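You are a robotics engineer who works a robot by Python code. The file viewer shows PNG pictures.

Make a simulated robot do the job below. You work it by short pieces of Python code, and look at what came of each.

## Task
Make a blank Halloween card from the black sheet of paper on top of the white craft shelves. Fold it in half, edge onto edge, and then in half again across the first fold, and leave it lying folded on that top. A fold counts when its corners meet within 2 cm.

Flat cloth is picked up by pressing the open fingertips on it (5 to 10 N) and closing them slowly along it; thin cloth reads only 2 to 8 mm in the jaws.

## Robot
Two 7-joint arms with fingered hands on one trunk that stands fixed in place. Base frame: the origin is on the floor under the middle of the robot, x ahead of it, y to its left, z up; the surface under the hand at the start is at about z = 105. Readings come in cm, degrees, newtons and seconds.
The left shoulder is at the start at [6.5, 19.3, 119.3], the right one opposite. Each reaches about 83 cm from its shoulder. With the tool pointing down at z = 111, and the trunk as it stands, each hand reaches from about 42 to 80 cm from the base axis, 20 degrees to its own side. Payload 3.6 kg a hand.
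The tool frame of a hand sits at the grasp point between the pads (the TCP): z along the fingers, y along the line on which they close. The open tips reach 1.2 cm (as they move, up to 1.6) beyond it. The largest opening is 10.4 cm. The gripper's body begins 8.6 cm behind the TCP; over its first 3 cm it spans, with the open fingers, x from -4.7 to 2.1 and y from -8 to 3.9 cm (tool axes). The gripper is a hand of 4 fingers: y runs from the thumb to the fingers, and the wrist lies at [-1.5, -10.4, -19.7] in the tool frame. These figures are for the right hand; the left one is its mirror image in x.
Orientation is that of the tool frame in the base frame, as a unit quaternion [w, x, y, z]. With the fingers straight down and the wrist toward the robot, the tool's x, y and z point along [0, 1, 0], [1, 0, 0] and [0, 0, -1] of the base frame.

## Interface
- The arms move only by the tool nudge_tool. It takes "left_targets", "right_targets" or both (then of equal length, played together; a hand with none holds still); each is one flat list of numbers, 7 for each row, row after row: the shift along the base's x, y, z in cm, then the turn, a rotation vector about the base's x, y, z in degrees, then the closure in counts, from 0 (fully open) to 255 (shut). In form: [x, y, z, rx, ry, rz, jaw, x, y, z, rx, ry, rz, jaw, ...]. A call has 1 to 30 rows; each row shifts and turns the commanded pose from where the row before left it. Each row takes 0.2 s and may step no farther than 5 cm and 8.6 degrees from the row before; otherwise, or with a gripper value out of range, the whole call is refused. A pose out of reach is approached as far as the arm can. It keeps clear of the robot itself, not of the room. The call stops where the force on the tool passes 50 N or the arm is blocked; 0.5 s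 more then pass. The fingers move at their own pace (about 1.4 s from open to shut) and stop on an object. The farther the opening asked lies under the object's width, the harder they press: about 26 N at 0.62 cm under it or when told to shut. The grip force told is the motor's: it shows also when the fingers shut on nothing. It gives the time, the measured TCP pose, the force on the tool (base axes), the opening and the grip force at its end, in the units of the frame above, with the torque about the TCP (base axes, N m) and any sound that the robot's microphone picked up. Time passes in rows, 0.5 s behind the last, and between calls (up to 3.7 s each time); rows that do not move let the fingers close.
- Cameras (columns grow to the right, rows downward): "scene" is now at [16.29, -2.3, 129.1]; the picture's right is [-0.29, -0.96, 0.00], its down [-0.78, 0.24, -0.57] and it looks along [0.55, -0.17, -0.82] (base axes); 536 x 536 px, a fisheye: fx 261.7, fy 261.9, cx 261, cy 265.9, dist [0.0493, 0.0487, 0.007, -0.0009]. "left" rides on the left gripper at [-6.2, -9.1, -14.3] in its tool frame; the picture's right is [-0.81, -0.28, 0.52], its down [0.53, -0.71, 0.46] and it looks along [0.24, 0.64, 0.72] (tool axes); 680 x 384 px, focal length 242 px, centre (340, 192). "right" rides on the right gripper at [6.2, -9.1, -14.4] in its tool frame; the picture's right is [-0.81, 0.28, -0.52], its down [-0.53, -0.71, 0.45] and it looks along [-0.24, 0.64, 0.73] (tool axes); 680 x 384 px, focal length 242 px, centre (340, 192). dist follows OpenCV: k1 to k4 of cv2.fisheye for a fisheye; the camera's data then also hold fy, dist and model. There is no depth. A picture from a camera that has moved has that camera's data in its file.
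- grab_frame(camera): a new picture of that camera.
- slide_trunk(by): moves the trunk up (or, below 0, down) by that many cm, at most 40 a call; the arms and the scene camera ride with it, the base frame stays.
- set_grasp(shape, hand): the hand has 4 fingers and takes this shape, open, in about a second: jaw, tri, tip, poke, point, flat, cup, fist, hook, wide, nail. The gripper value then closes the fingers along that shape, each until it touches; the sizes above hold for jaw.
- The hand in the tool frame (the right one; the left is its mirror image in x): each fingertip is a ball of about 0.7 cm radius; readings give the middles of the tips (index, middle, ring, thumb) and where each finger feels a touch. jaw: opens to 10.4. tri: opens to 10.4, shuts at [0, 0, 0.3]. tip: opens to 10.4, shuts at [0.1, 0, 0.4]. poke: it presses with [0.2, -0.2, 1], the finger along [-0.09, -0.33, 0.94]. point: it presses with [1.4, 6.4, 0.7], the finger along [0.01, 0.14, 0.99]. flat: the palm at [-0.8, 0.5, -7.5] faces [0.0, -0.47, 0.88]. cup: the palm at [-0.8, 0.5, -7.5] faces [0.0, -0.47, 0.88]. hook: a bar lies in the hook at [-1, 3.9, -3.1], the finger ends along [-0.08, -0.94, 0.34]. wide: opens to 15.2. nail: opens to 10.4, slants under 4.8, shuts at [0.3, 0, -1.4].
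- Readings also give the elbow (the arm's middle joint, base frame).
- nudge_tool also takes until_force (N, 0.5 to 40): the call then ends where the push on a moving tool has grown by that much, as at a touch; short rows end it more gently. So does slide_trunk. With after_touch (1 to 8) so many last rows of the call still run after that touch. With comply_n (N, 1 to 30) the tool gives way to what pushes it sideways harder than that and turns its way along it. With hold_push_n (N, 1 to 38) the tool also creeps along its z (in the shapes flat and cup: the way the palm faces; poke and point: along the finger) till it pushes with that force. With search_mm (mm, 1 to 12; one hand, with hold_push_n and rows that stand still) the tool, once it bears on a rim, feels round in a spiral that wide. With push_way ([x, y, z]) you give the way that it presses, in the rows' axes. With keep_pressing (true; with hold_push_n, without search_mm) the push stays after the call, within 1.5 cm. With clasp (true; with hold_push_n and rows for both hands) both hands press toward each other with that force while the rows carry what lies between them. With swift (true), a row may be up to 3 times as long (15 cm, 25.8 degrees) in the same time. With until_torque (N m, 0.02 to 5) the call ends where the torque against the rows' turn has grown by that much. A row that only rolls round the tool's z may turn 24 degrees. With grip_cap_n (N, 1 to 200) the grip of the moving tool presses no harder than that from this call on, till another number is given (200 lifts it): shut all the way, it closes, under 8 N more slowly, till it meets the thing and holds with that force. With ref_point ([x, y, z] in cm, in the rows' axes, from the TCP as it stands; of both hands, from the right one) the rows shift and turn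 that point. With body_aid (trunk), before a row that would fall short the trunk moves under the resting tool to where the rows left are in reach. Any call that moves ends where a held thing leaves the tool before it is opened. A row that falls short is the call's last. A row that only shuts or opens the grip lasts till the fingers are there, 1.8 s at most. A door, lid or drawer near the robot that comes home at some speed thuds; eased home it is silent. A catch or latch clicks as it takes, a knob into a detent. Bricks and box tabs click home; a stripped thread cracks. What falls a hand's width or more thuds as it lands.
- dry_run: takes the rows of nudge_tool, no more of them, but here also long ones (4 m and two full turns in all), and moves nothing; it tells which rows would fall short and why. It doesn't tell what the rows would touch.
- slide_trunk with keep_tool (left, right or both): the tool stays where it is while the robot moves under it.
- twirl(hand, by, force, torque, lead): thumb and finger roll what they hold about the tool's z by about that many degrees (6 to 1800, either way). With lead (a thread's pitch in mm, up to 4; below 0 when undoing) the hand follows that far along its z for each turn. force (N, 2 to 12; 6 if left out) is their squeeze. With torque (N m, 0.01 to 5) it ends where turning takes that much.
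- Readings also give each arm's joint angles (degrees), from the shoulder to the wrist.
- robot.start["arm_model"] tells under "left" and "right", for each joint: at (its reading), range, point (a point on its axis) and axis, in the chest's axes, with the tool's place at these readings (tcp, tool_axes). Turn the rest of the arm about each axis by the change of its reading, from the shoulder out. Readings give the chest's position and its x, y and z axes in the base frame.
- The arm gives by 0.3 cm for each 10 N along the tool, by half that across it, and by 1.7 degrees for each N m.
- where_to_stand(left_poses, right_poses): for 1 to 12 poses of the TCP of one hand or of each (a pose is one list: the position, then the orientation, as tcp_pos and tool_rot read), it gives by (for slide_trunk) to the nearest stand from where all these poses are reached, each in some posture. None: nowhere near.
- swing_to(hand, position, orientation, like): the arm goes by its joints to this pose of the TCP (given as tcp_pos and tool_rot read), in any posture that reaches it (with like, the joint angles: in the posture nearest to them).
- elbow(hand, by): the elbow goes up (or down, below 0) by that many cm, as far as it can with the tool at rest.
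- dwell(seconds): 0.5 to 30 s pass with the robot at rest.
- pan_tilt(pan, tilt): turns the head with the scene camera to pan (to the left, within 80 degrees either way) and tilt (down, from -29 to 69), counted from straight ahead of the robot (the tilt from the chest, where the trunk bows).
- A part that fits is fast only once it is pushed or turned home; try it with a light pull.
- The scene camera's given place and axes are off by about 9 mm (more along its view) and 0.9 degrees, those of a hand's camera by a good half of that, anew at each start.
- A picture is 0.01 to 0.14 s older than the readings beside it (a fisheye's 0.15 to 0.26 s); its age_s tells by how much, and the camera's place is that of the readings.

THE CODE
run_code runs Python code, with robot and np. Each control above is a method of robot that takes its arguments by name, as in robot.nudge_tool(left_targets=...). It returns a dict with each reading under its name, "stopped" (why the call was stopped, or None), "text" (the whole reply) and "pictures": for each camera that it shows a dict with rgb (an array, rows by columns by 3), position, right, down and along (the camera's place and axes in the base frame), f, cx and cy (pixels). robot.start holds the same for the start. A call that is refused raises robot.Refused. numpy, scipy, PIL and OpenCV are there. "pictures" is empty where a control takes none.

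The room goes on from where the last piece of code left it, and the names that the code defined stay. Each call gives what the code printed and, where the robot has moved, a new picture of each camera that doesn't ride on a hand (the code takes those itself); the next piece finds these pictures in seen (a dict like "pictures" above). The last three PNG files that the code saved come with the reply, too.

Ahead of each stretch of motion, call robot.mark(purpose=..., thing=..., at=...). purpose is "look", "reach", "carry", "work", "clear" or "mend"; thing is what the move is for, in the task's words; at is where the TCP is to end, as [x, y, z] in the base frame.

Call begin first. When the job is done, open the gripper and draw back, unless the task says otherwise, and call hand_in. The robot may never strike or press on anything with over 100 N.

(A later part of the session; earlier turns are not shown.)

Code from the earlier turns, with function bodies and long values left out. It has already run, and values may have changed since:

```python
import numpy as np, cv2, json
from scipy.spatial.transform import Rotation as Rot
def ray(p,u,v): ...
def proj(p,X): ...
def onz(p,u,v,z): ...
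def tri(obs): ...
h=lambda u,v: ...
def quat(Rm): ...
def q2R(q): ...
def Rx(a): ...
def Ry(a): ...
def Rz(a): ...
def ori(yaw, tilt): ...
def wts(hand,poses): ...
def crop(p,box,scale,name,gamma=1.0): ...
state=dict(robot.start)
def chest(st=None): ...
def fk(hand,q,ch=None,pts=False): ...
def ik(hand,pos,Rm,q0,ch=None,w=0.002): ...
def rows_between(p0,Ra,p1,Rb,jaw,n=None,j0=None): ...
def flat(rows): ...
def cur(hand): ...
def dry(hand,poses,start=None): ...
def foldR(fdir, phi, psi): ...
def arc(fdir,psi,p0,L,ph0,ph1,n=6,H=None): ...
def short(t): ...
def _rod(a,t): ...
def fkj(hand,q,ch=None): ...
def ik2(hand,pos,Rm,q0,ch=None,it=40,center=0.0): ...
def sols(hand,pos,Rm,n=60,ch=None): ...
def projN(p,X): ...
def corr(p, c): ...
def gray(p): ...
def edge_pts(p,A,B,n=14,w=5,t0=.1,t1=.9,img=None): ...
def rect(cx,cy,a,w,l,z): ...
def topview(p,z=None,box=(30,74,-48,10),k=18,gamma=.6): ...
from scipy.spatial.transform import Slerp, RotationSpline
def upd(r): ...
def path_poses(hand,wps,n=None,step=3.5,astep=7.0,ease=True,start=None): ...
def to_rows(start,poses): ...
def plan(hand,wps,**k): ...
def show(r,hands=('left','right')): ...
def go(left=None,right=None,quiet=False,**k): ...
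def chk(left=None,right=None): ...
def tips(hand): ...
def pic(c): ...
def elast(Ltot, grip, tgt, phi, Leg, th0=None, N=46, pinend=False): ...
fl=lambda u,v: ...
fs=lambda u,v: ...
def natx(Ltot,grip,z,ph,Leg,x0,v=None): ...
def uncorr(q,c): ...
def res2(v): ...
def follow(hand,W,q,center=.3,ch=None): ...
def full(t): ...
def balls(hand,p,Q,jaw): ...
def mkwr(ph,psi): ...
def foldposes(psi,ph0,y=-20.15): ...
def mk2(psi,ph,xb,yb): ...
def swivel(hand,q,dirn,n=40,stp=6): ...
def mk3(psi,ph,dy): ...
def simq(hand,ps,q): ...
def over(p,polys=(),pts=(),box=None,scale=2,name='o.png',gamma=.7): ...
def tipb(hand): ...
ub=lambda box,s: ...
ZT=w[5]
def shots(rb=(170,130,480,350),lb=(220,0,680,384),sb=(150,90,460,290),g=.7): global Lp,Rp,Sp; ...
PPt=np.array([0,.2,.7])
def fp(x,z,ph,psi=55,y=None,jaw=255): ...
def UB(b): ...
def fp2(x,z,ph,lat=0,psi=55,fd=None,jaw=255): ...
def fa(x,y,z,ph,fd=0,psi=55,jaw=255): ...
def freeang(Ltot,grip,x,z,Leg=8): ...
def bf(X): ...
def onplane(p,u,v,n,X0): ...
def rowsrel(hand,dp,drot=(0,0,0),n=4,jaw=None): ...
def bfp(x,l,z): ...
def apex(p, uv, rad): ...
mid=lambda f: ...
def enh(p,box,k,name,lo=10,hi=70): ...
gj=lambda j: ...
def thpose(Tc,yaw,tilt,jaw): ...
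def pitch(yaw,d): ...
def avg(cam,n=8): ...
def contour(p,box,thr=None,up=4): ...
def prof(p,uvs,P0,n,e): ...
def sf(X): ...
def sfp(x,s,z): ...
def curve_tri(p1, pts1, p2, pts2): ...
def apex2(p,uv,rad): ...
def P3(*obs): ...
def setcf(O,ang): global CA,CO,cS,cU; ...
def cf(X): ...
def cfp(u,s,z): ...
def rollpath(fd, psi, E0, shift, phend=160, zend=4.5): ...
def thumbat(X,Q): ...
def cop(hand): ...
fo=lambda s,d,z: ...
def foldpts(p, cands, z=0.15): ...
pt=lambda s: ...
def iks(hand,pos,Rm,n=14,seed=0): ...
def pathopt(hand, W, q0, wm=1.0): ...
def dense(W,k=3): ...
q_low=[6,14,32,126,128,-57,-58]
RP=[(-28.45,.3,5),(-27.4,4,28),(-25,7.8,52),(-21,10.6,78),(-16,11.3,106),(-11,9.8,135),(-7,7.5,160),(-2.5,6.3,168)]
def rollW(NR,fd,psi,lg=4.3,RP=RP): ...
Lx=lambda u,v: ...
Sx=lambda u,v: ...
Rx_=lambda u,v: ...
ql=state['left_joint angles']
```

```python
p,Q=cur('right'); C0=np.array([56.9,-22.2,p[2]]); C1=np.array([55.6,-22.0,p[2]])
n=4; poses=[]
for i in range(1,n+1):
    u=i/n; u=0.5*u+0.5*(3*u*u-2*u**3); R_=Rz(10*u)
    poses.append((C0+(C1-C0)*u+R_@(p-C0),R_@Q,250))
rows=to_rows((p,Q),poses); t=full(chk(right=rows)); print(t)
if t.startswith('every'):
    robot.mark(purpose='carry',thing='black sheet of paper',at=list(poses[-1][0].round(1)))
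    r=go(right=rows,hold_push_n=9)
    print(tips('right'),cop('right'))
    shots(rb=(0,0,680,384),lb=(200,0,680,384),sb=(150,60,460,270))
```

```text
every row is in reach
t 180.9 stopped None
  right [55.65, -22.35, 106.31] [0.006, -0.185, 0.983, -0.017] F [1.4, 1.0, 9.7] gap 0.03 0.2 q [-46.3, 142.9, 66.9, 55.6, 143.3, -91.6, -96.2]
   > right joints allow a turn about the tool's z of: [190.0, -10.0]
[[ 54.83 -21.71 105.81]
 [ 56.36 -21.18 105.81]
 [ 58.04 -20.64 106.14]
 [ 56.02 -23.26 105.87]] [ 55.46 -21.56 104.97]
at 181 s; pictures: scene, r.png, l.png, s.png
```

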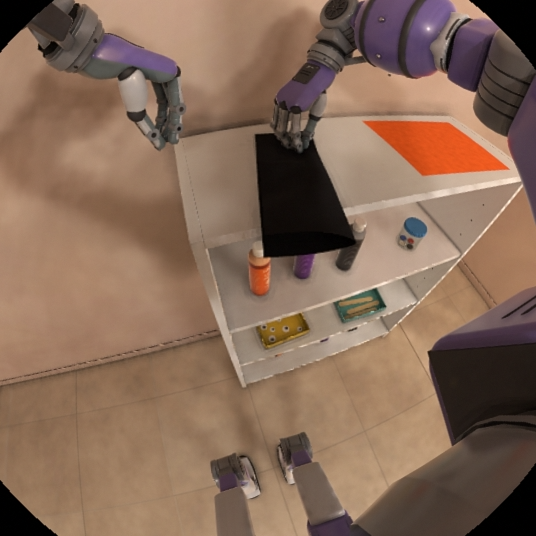

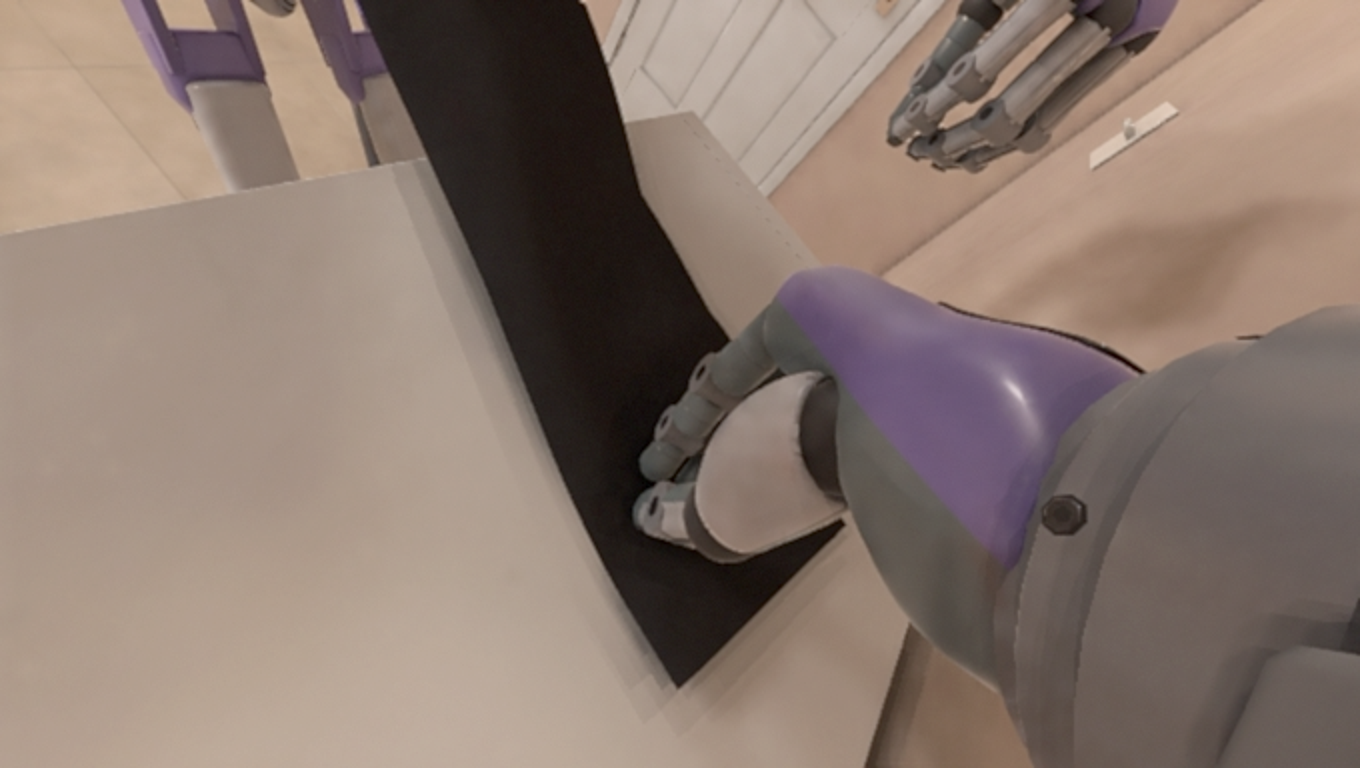

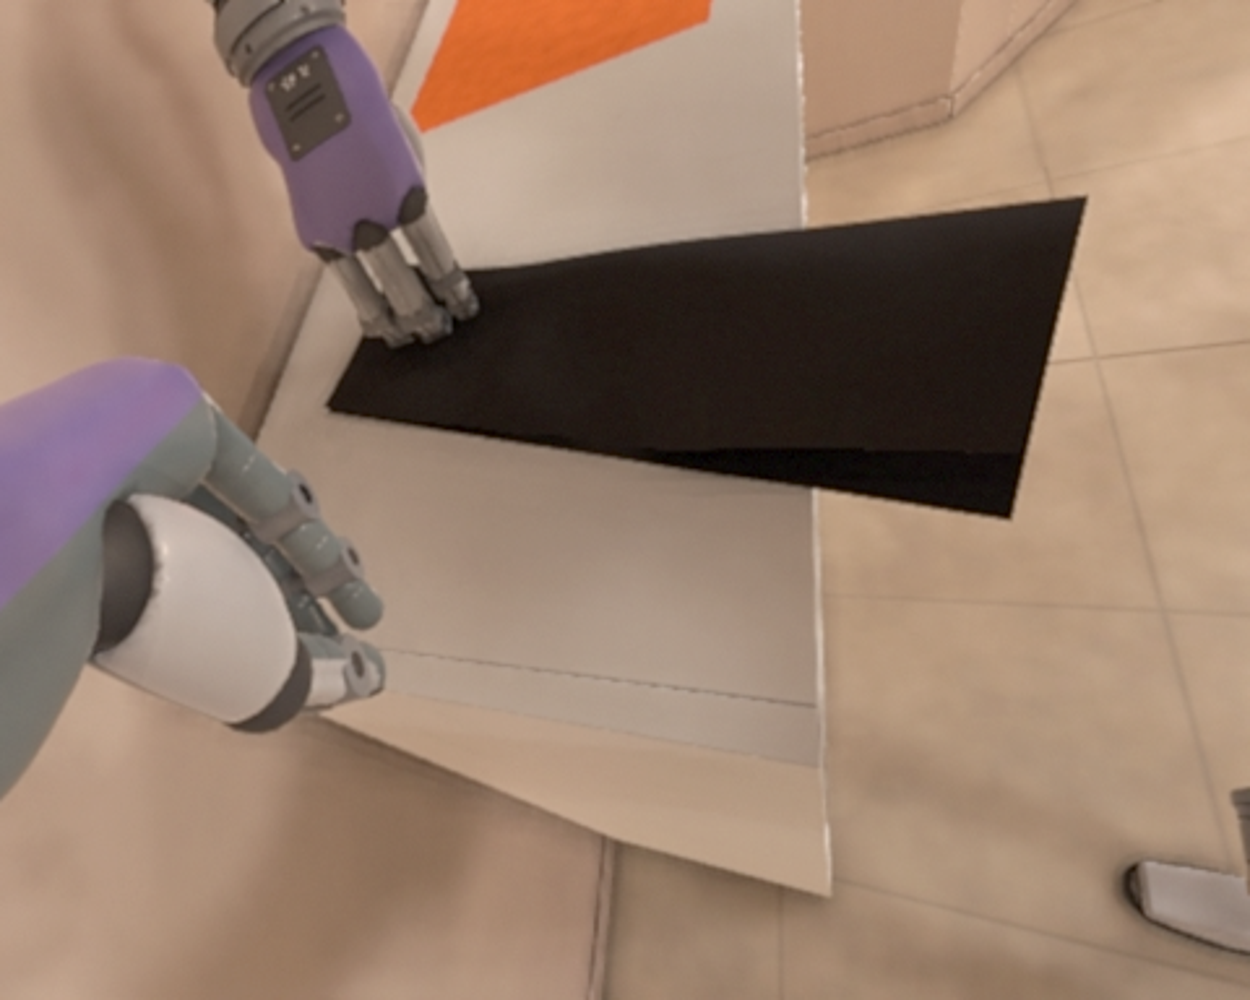

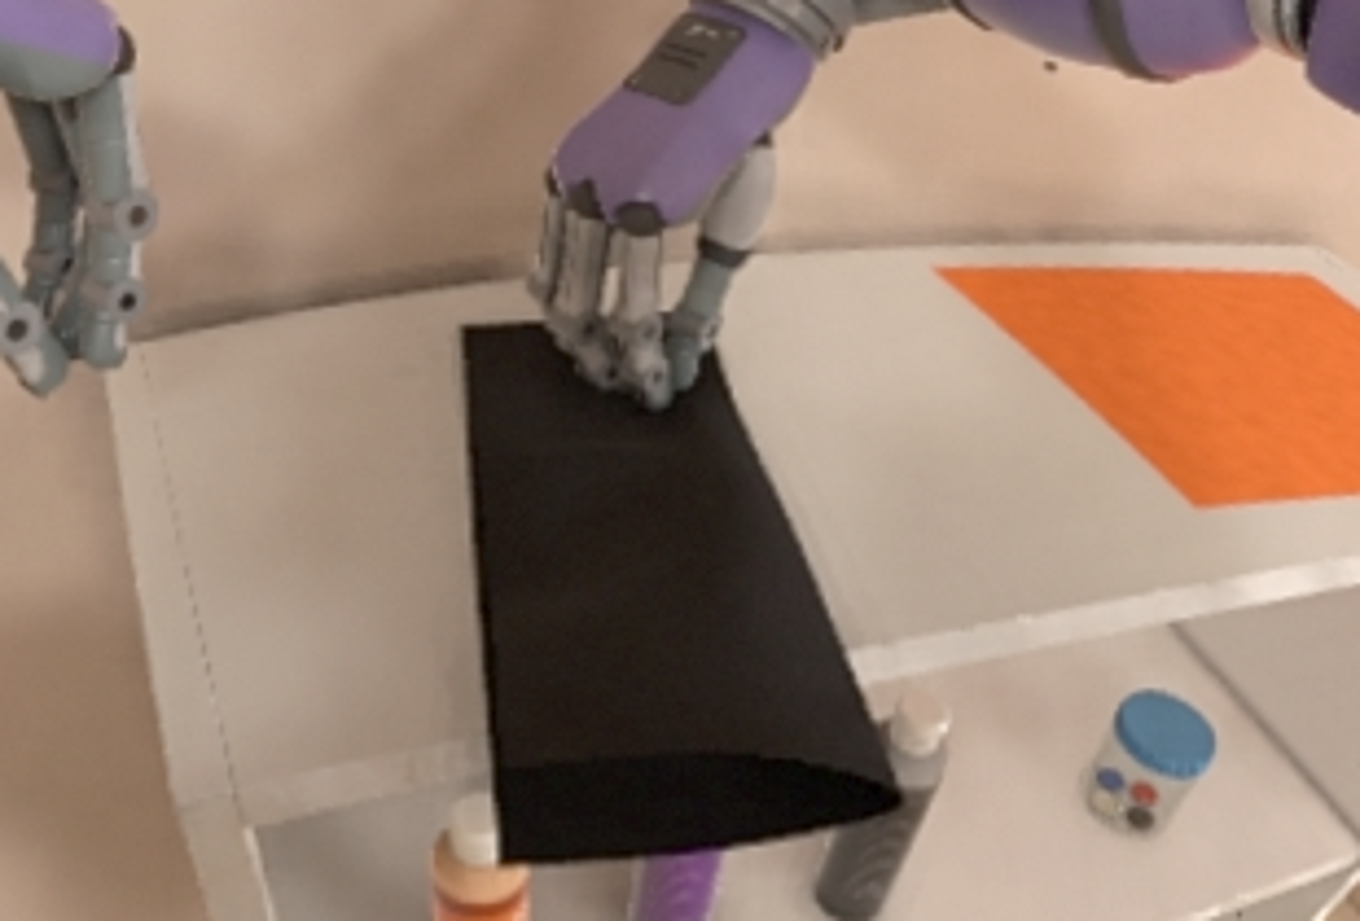

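```python
for nm,o in dict(FLtop=(Lx(1024,452),Sx(494,770)),FLbot=(Lx(1011,519),Sx(499,864)),NL=(Lx(1087,196),Sx(904,800)),FR=(Lx(327,405),Sx(462,326))).items():
    print(nm,P3(*o))
print(onz(*Rx_(679,689),ZT+.4))
def qrot(Q): return list(Rot.from_matrix(Q).as_quat()[[3,0,1,2]])
# sphere model of the right hand and forearm (tool frame), jaw-dependent
def spheres(hand,p,Q,jaw):
    g=gj(jaw); sx=1 if hand=='right' else -1; S=[]
    for x in (.6,-1.1,-2.8):
        S+= [((x*sx,g,.3),.8),((x*1.1*sx,g*.75+2.1,-2.0),.9),((x*1.15*sx,g*.4+3.1,-4.5),.95),((x*1.25*sx,3.0,-9),1.2)]
    S+=[((0,-g,.3),.8),((0,-g*.85-1.2,-1.8),1.1),((0,-g*.5-3,-5),1.6),((0,-5,-8.6),2.2),((-1.3*sx,-1,-11.5),3.5),((-1.4*sx,-5.5,-15),3.8),((-1.5*sx,-10.4,-19.7),5),((6.2*sx,-9.1,-14.4),3)]
    return np.array([p+Q@np.array(s[0]) for s in S]),np.array([s[1] for s in S])
def shelfclear(C,R):
    lo=np.array([39,-90,0]); hi=np.array([69.05,0,ZT]); d=np.linalg.norm(np.maximum(np.maximum(lo-C,C-hi),0),axis=1)-R
    return d.min(),int(d.argmin())
def jline(hand,q0,q1,n=12,jaw=120):
    out=[]
    for t in np.linspace(0,1,n+1):
        q=np.array(q0)*(1-t)+np.array(q1)*t; p,Q,P,J=fkj(hand,q); C,R=spheres(hand,p,Q,jaw)
        fa_=np.array([P[3]*(1-s)+P[5]*s for s in np.linspace(0,1,6)])
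        print(p.round(1),'z',Q[:,2].round(2),'y',Q[:,1].round(2),'elb',P[3].round(0),'wr',P[5].round(0),'clear %.1f(%d)'%shelfclear(C,R),'arm %.1f'%shelfclear(fa_,np.full(6,5.5))[0]); out.append((p,Q))
    return out
fd=-11; fv=Rz(fd)@[1.,0,0]; lv=Rz(fd)@[0,1.,0]
G=np.array([33.4,-17.3,106.0]); Qg=foldR(fd,10,88); Ppre=G-Qg@PPt-Qg[:,2]*7.5
qpre=pathopt('right',[(Ppre,Qg)],q_low)[0]; print(Ppre,qpre[:3])
p,Q=cur('right'); qup=pathopt('right',[(p+[-1,-1,7],ori(104,5))],state['right_joint angles'])[0]; print(qup[:3])
JL=jline('right',qup[0],qpre[0])
```

```text
FLtop (array([ 34.4 ,  -8.25, 108.3 ]), [0.08, 0.08])
FLbot (array([ 34.16,  -8.23, 104.65]), [0.03, 0.03])
NL (array([ 31.49, -19.02, 106.61]), [0.03, 0.03])
FR (array([ 63.31, -16.03, 105.44]), [0.02, 0.02])
[ 60.72 -26.57 105.17]
[ 31.53 -25.28 105.85] (array([ 17.97,  11.42,  41.42, 107.39, 143.42, -91.33, -53.65]), np.float64(0.003905984934025604), np.float64(20.580906200570638))
(array([-45.7 , 138.92,  79.47,  52.92, 142.58, -98.81, -85.45]), np.float64(0.01503498730379374), np.float64(8.08357672540268))
[ 54.6 -23.3 113.3] z [-0.02  0.08 -1.  ] y [-0.24  0.97  0.09] elb [ 31. -38. 127.] wr [ 59. -35. 132.] clear 7.1(12) arm 17.7
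[ 52.4 -30.2 115.1] z [ 0.01  0.1  -1.  ] y [-0.09  0.99  0.1 ] elb [ 26. -42. 127.] wr [ 55. -42. 134.] clear 8.9(12) arm 19.3
[ 49.2 -36.  116. ] z [ 0.04  0.14 -0.99] y [0.05 0.99 0.14] elb [ 22. -46. 127.] wr [ 49. -49. 134.] clear 9.6(12) arm 20.2
[ 45.4 -40.6 115.8] z [ 0.07  0.19 -0.98] y [0.18 0.96 0.2 ] elb [ 17. -48. 125.] wr [ 44. -55. 133.] clear 9.2(12) arm 20.3
[ 41.5 -43.8 114.6] z [ 0.1   0.27 -0.96] y [0.28 0.91 0.29] elb [ 12. -50. 122.] wr [ 38. -59. 130.] clear 7.7(12) arm 19.3
[ 37.9 -45.5 112.7] z [ 0.14  0.37 -0.92] y [0.36 0.84 0.4 ] elb [  8. -51. 119.] wr [ 33. -62. 127.] clear 5.9(12) arm 17.2
[ 34.8 -45.7 110.2] z [ 0.18  0.48 -0.86] y [0.42 0.75 0.51] elb [  4. -50. 114.] wr [ 28. -64. 122.] clear 5.8(12) arm 14.6
[ 32.5 -44.5 107.7] z [ 0.22  0.59 -0.77] y [0.44 0.65 0.62] elb [  1. -48. 109.] wr [ 25. -64. 116.] clear 4.3(8) arm 12.7
[ 31.2 -42.1 105.4] z [ 0.26  0.7  -0.66] y [0.43 0.53 0.73] elb [ -0. -46. 104.] wr [ 23. -62. 111.] clear 3.8(8) arm 11.7
[ 30.6 -38.6 103.8] z [ 0.28  0.8  -0.52] y [0.4  0.4  0.83] elb [ -0. -42.  99.] wr [ 22. -59. 105.] clear 3.8(8) arm 11.4
[ 30.7 -34.4 103.2] z [ 0.29  0.89 -0.36] y [0.34 0.26 0.9 ] elb [  0. -38.  95.] wr [ 23. -55. 101.] clear 3.8(8) arm 10.8
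[ 31.1 -29.9 103.9] z [ 0.27  0.94 -0.19] y [0.26 0.11 0.96] elb [  2. -33.  91.] wr [ 24. -50.  97.] clear 3.9(8) arm 9.1
[ 31.5 -25.3 105.9] z [ 0.22  0.97 -0.01] y [ 0.17 -0.03  0.98] elb [  4. -27.  89.] wr [ 27. -44.  95.] clear 5.0(8) arm 6.7
at 181 s; pictures: none, as the robot has not moved
```

```python
fd=-14.7; fv=Rz(fd)@[1.,0,0]; lv=Rz(fd)@[0,1.,0]; NR=np.array([60.7,-26.6,ZT])
def S_(f,l,h=0): return NR+fv*f+lv*l+[0,0,h]
def toS(X): d=np.array(X)-NR; return np.array([d@fv,d@lv,d[2]]).round(2)
PSI=88
Qg=foldR(fd,10,PSI); G=S_(-28.6,4.3,1.4); Ppre=G-Qg@PPt-Qg[:,2]*8
p,Q=cur('right')
def mid(Qa,Qb,t): return Slerp([0,1],Rot.from_matrix(np.array([Qa,Qb])))(t).as_matrix()
cands={'direct':[(p+[-.3,-.5,5],ori(108,0),250),(np.array([47,-33,115.]),ori(88,10),220),(np.array([35.5,-36,111.]),ori(72,38),170),(np.array([31,-32,106.5]),mid(ori(72,38),Qg,.6),120),(Ppre,Qg,100)],
 'wide':[(p+[-.3,-.5,5],ori(108,0),250),(JL[2][0]+[0,1,-1],JL[2][1],230),(JL[5][0]+[0,3,0],JL[5][1],190),(JL[8][0]+[0,3,.5],JL[8][1],140),(JL[10][0]+[0,1,1],JL[10][1],110),(Ppre,Qg,100)]}
for k,w in cands.items():
    st,ps=path_poses('right',w,step=4,astep=7.5); rows=to_rows(st,ps)
    o=pathopt('right',[(a,b) for a,b,c in ps],state['right_joint angles'])
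    print(k,len(rows),'maxstep',np.linalg.norm(np.array(rows)[:,:3],axis=1).max().round(1),np.linalg.norm(np.array(rows)[:,3:6],axis=1).max().round(1),'end',o[-1][0].round(0),'err %.1f'%max(x[1] for x in o),'clear',min(shelfclear(*spheres('right',*x))[0] for x in ps[2:]).round(1))
    print(chk(right=rows)[:700])
```

```text
direct 21 maxstep 3.9 6.8 end [ 19.   4.  45. 112. 138. -91. -51.] err 0.0 clear 5.2
every row is in reach
right fingertips at the last pose, as now bent (base frame): [[31.3, -23.1, 106.5], [32.9, -23.6, 106.2], [34.4, -24.3, 105.8], [31.5, -23.2, 104.6]]
wide 22 maxstep 4.3 7.1 end [ 19.   4.  45. 112. 138. -91. -51.] err 0.0 clear 4.0
every row is in reach
right fingertips at the last pose, as now bent (base frame): [[31.3, -23.1, 106.5], [32.9, -23.6, 106.2], [34.4, -24.3, 105.8], [31.5, -23.2, 104.6]]
at 181 s; pictures: scene
```

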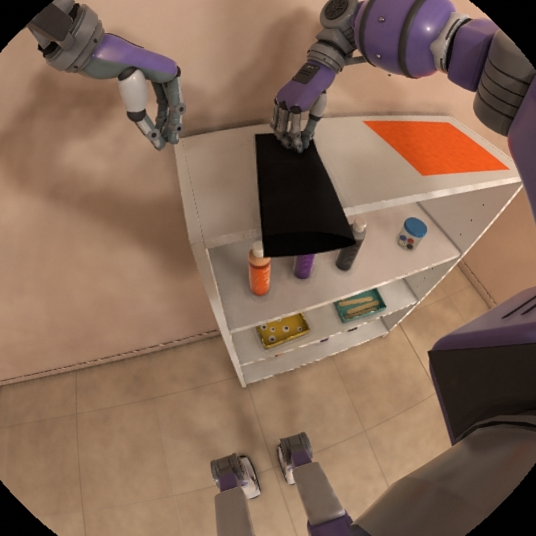

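```python
st,psR=path_poses('right',cands['direct'],step=4,astep=7.5,n=19)
W=rollW(NR[:2],fd,PSI,RP=[(-28.6,1.4,10)]+RP[1:])
allp=[(a,b,100) for a,b,c in psR[1::2]]+[(psR[-1][0],psR[-1][1],100)]+[(a,b,255) for a,b in dense(W,2)]
print(len(allp),chk(right=to_rows(st,allp))[:900])
PL=S_(-1.5,9.6,6.0); QL=ori(-44,-1)
stL,psL=path_poses('left',[(PL,QL,250)],n=10)
psL=[(stL[0],stL[1],250)]*2+psL; psL+= [psL[-1]]*(len(psR)-len(psL))
def handgap(a,b):
    C1,R1=spheres('left',*a); C2,R2=spheres('right',*b); D=np.linalg.norm(C1[:,None]-C2[None],axis=2)-R1[:,None]-R2[None]; return D.min().round(1),np.unravel_index(D.argmin(),D.shape)
print([handgap(a,b)[0] for a,b in zip(psL,psR)])
rowsL=to_rows(stL,psL); rowsR=to_rows(st,psR); rowsR[0][2]+=.45
print(np.linalg.norm(np.array(rowsR)[:,:3],axis=1).round(1),np.linalg.norm(np.array(rowsR)[:,3:6],axis=1).round(1))
print(chk(left=rowsL,right=rowsR)[:600])
print(full(dry('left',[(PL,QL),(PL-[0,0,5],QL)])))
```

```text
25 every row is in reach
right fingertips at the last pose, as now bent (base frame): [[60.0, -22.4, 110.0], [58.3, -22.0, 109.6], [56.6, -21.9, 109.4], [59.0, -22.1, 111.6]]
[np.float64(14.5), np.float64(15.0), np.float64(14.7), np.float64(15.7), np.float64(17.8), np.float64(19.5), np.float64(20.4), np.float64(22.0), np.float64(22.6), np.float64(22.8), np.float64(23.0), np.float64(23.3), np.float64(24.1), np.float64(24.5), np.float64(24.3), np.float64(23.5), np.float64(22.5), np.float64(21.4), np.float64(20.5)]
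[3.1 2.3 2.  3.5 4.4 3.8 2.9 3.2 3.2 2.8 2.  2.  2.  1.7 1.4 1.8 2.2 2.3 2.1] [1.7 2.  4.6 5.3 5.7 6.  6.9 7.4 7.5 7.6 7.3 7.4 7.2 6.9 6.5 6.  5.5 4.9 4.2]
every row is in reach
left fingertips at the last pose, as now bent (base frame): [[61.6, -17.9, 110.4], [62.8, -16.7, 110.4], [64.0, -15.5, 110.7], [60.8, -16.3, 110.5]]
right fingertips at the last pose, as now bent (base frame): [[31.3, -23.1, 106.9], [32.9, -23.6, 106.7], [34.4, -24.3, 106.3], [31.5, -23.2, 105.1]]
every row is in reach
at 181 s; pictures: scene
```

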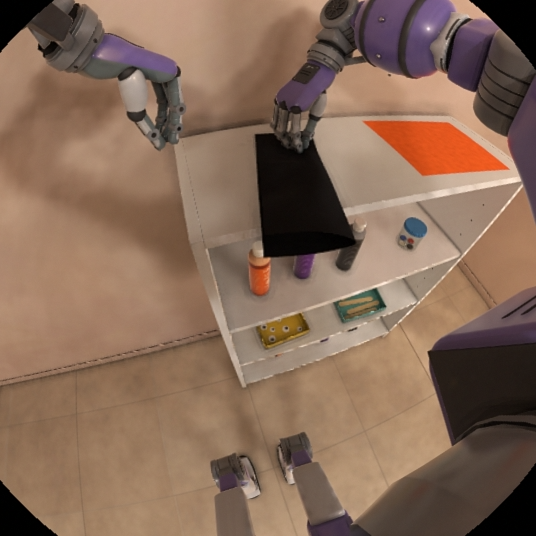

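```python
robot.mark(purpose='reach',thing='black sheet of paper',at=list(Ppre.round(1)))
r=go(left=rowsL,right=rowsR)
shots(rb=(0,0,680,384),lb=(200,0,680,384),sb=(150,60,460,330))
```

```text
t 185.8 stopped None
  left [61.47, -16.94, 110.81] [-0.01, 0.922, 0.388, -0.004] F [1.2, -0.1, 0.6] gap 0.11 0.0 q [130.5, -7.0, -93.2, 46.4, -82.4, 60.9, -169.2]
  right [31.53, -23.64, 105.96] [0.038, 0.16, 0.69, 0.704] F [0.2, 0.8, 0.5] gap 6.3 0.1 q [3.9, 24.2, 29.4, 112.0, 156.5, -77.1, -73.6]
   > left joints allow a turn about the tool's z of: [0.0, -50.0]
   > right joints allow a turn about the tool's z of: [110.0, -120.0]
at 186 s; pictures: scene, r.png, l.png, s.png
```

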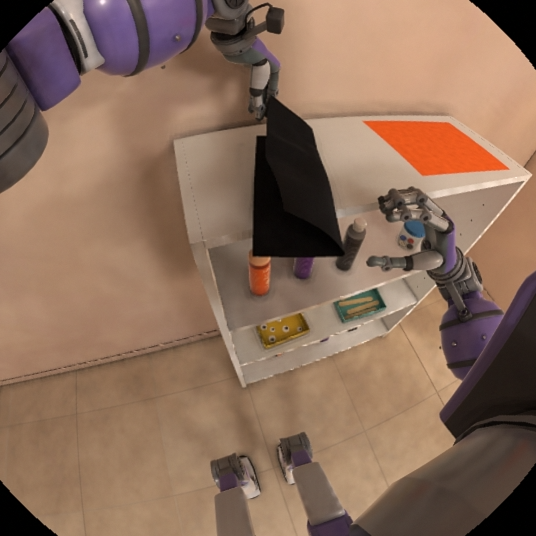

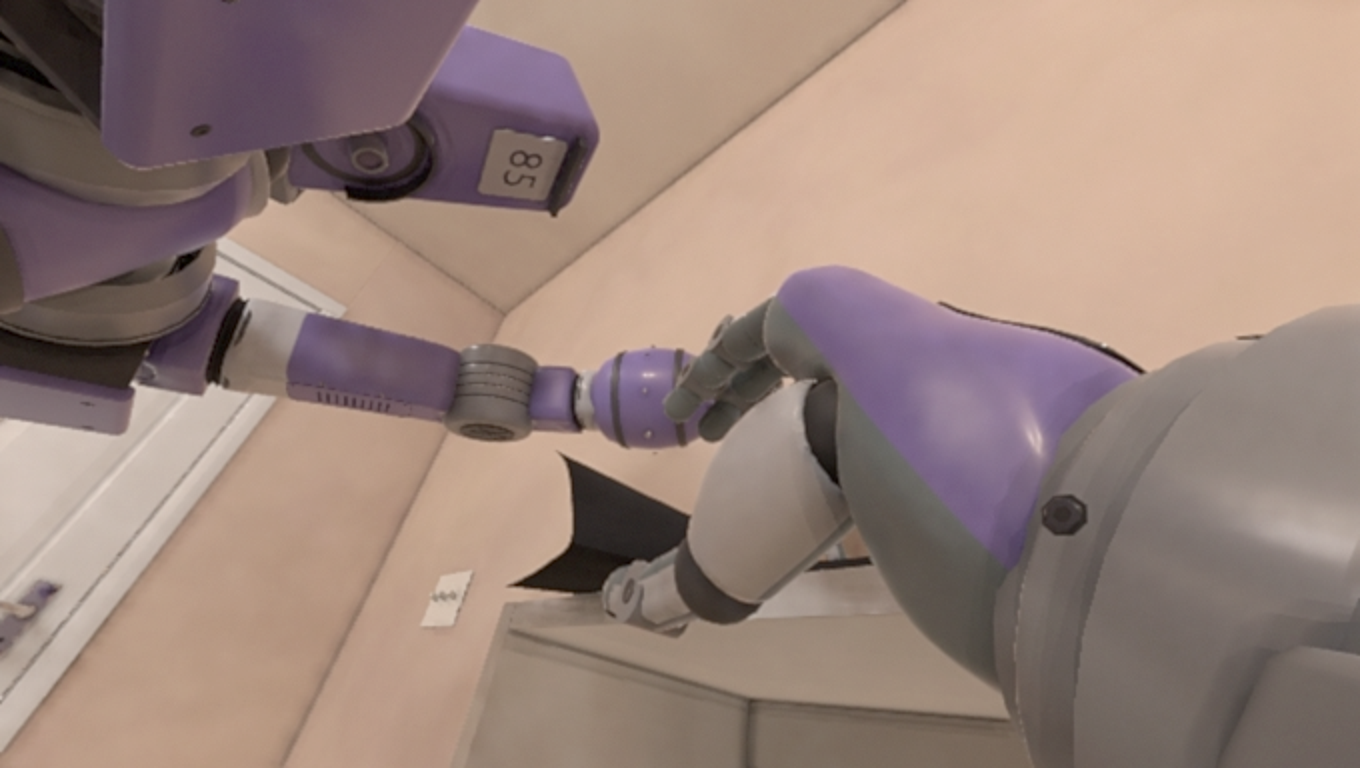

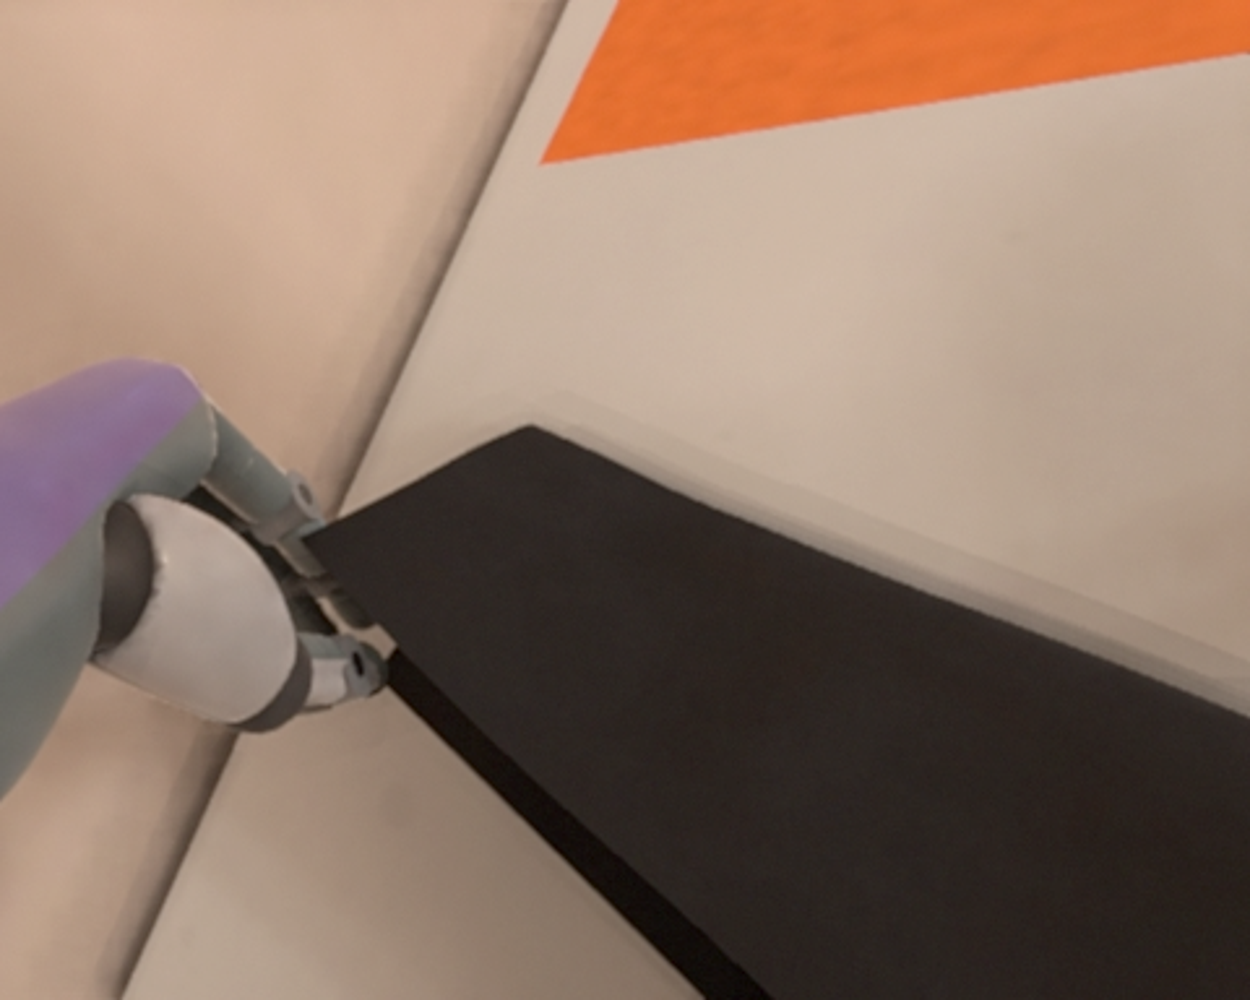

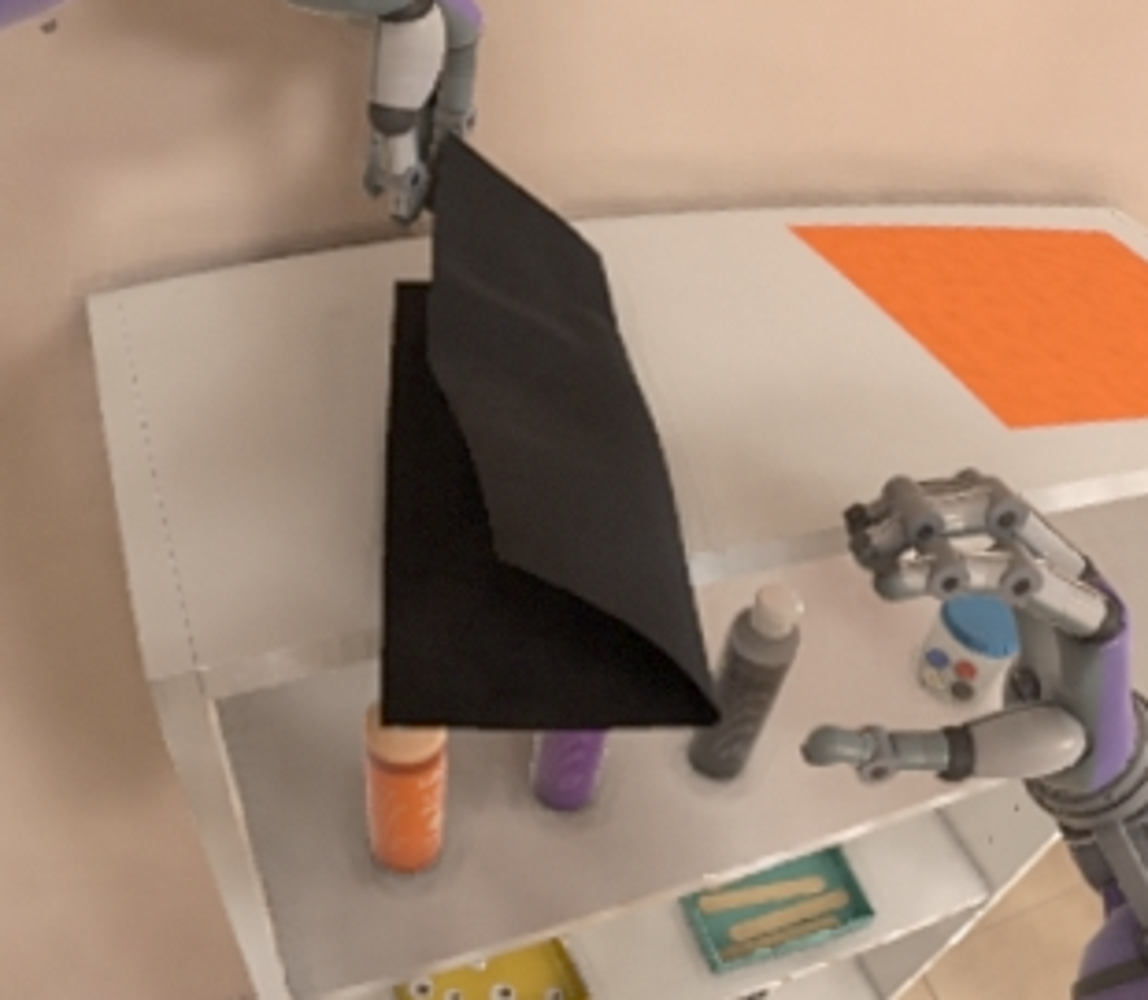

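```python
ks=min(1360/310,1000/270); kr=2.0
for nm,o in dict(FRtop=(Lx(302,540),Sx(447,131)),FRbot=(Lx(397,648),Sx(395,282)),NR=(Lx(532,425),Sx(600,255)),FLtop=(Rx_(558,453),Sx(497,560)),FLbot=(Rx_(507,586),Sx(381,728)),NL=(Rx_(572,546),Sx(720,722))).items():
    X,e=P3(*o); print(nm,X,e,toS(X))
print(tips('left'),[toS(t) for t in tips('left')])
print({k:v for k,v in state.items() if 'touch' in k or 'force' in k})
A=avg('left',6); crop(dict(rgb=A['rgb']),(280,160,420,300),8,'l2.png',.6)
B=avg('scene',6); crop(dict(rgb=B['rgb']),(230,70,350,270),5,'s2.png',.6)
```

```text
FRtop [ 62.03 -18.6  113.56] [0.1, 0.1] [-0.75  8.08  8.79]
FRbot [ 63.9  -17.04 104.54] [0.51, 0.51] [ 0.67 10.06 -0.23]
NR [ 60.47 -26.86 106.56] [0.11, 0.11] [-0.16 -0.31  1.79]
FLtop [ 33.77 -10.3  111.97] [0.1, 0.1] [-30.18   8.93   7.2 ]
FLbot [ 34.93  -7.17 104.46] [0.1, 0.1] [-29.86  12.26  -0.31]
NL [ 31.62 -18.06 104.43] [0.02, 0.02] [-30.29   0.88  -0.34]
[[ 61.6  -17.91 110.35]
 [ 62.81 -16.63 110.41]
 [ 64.01 -15.46 110.73]
 [ 60.77 -16.24 110.47]] [array([-1.33,  8.64,  5.58]), array([-0.49, 10.18,  5.64]), array([ 0.37, 11.61,  5.96]), array([-2.56, 10.04,  5.7 ])]
{'left_contact_force': [1.2, -0.1, 0.6], 'left_grip_force': 0.0, 'right_contact_force': [0.2, 0.8, 0.5], 'right_grip_force': 0.1, 'left_mean force': [-0.16, -0.11, 0.42], 'right_mean force': [-5.45, -5.35, 31.14], 'left_touch': [None, None, None, [-0.24, -1.2, 1.16]], 'right_touch': [None, None, None, [0.31, -1.1, 1.06]]}
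at 186 s; pictures: l2.png, s2.png
```

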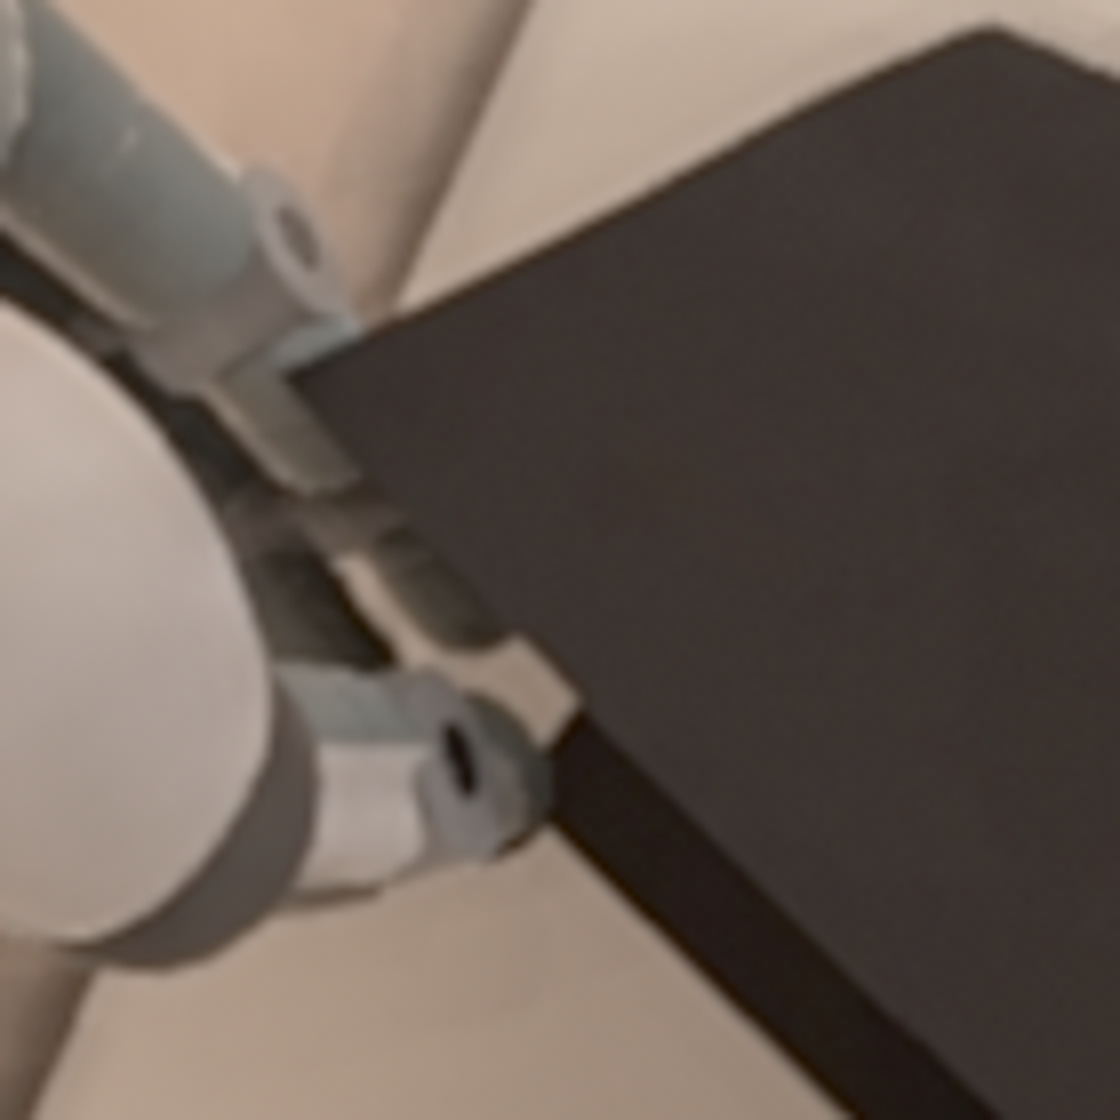

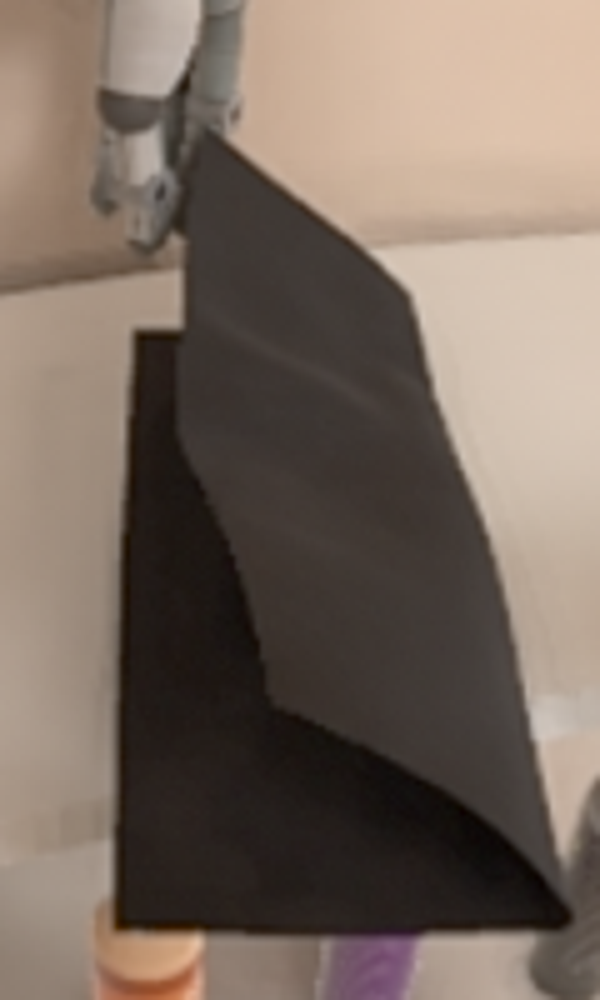

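```python
p,Q=cur('left')
P1=p+lv*4.0+fv*-0.3+[0,0,0.3]
rows=plan('left',[(P1,Q,250)],n=4); print(full(chk(left=rows)))
robot.mark(purpose='mend',thing='black sheet of paper',at=list(P1.round(1)))
r=go(left=rows)
shots(rb=(0,0,680,384),lb=(200,0,680,384),sb=(150,60,460,330))
```

```text
every row is in reach
t 187.1 stopped None
  left [62.11, -13.01, 111.05] [-0.007, 0.921, 0.389, -0.004] F [-0.2, -0.2, -0.2] gap 0.11 0.1 q [130.6, 0.2, -93.0, 53.4, -82.6, 60.9, -169.5]
   > left joints allow a turn about the tool's z of: [0.0, -60.0]
at 187 s; pictures: scene, r.png, l.png, s.png
```

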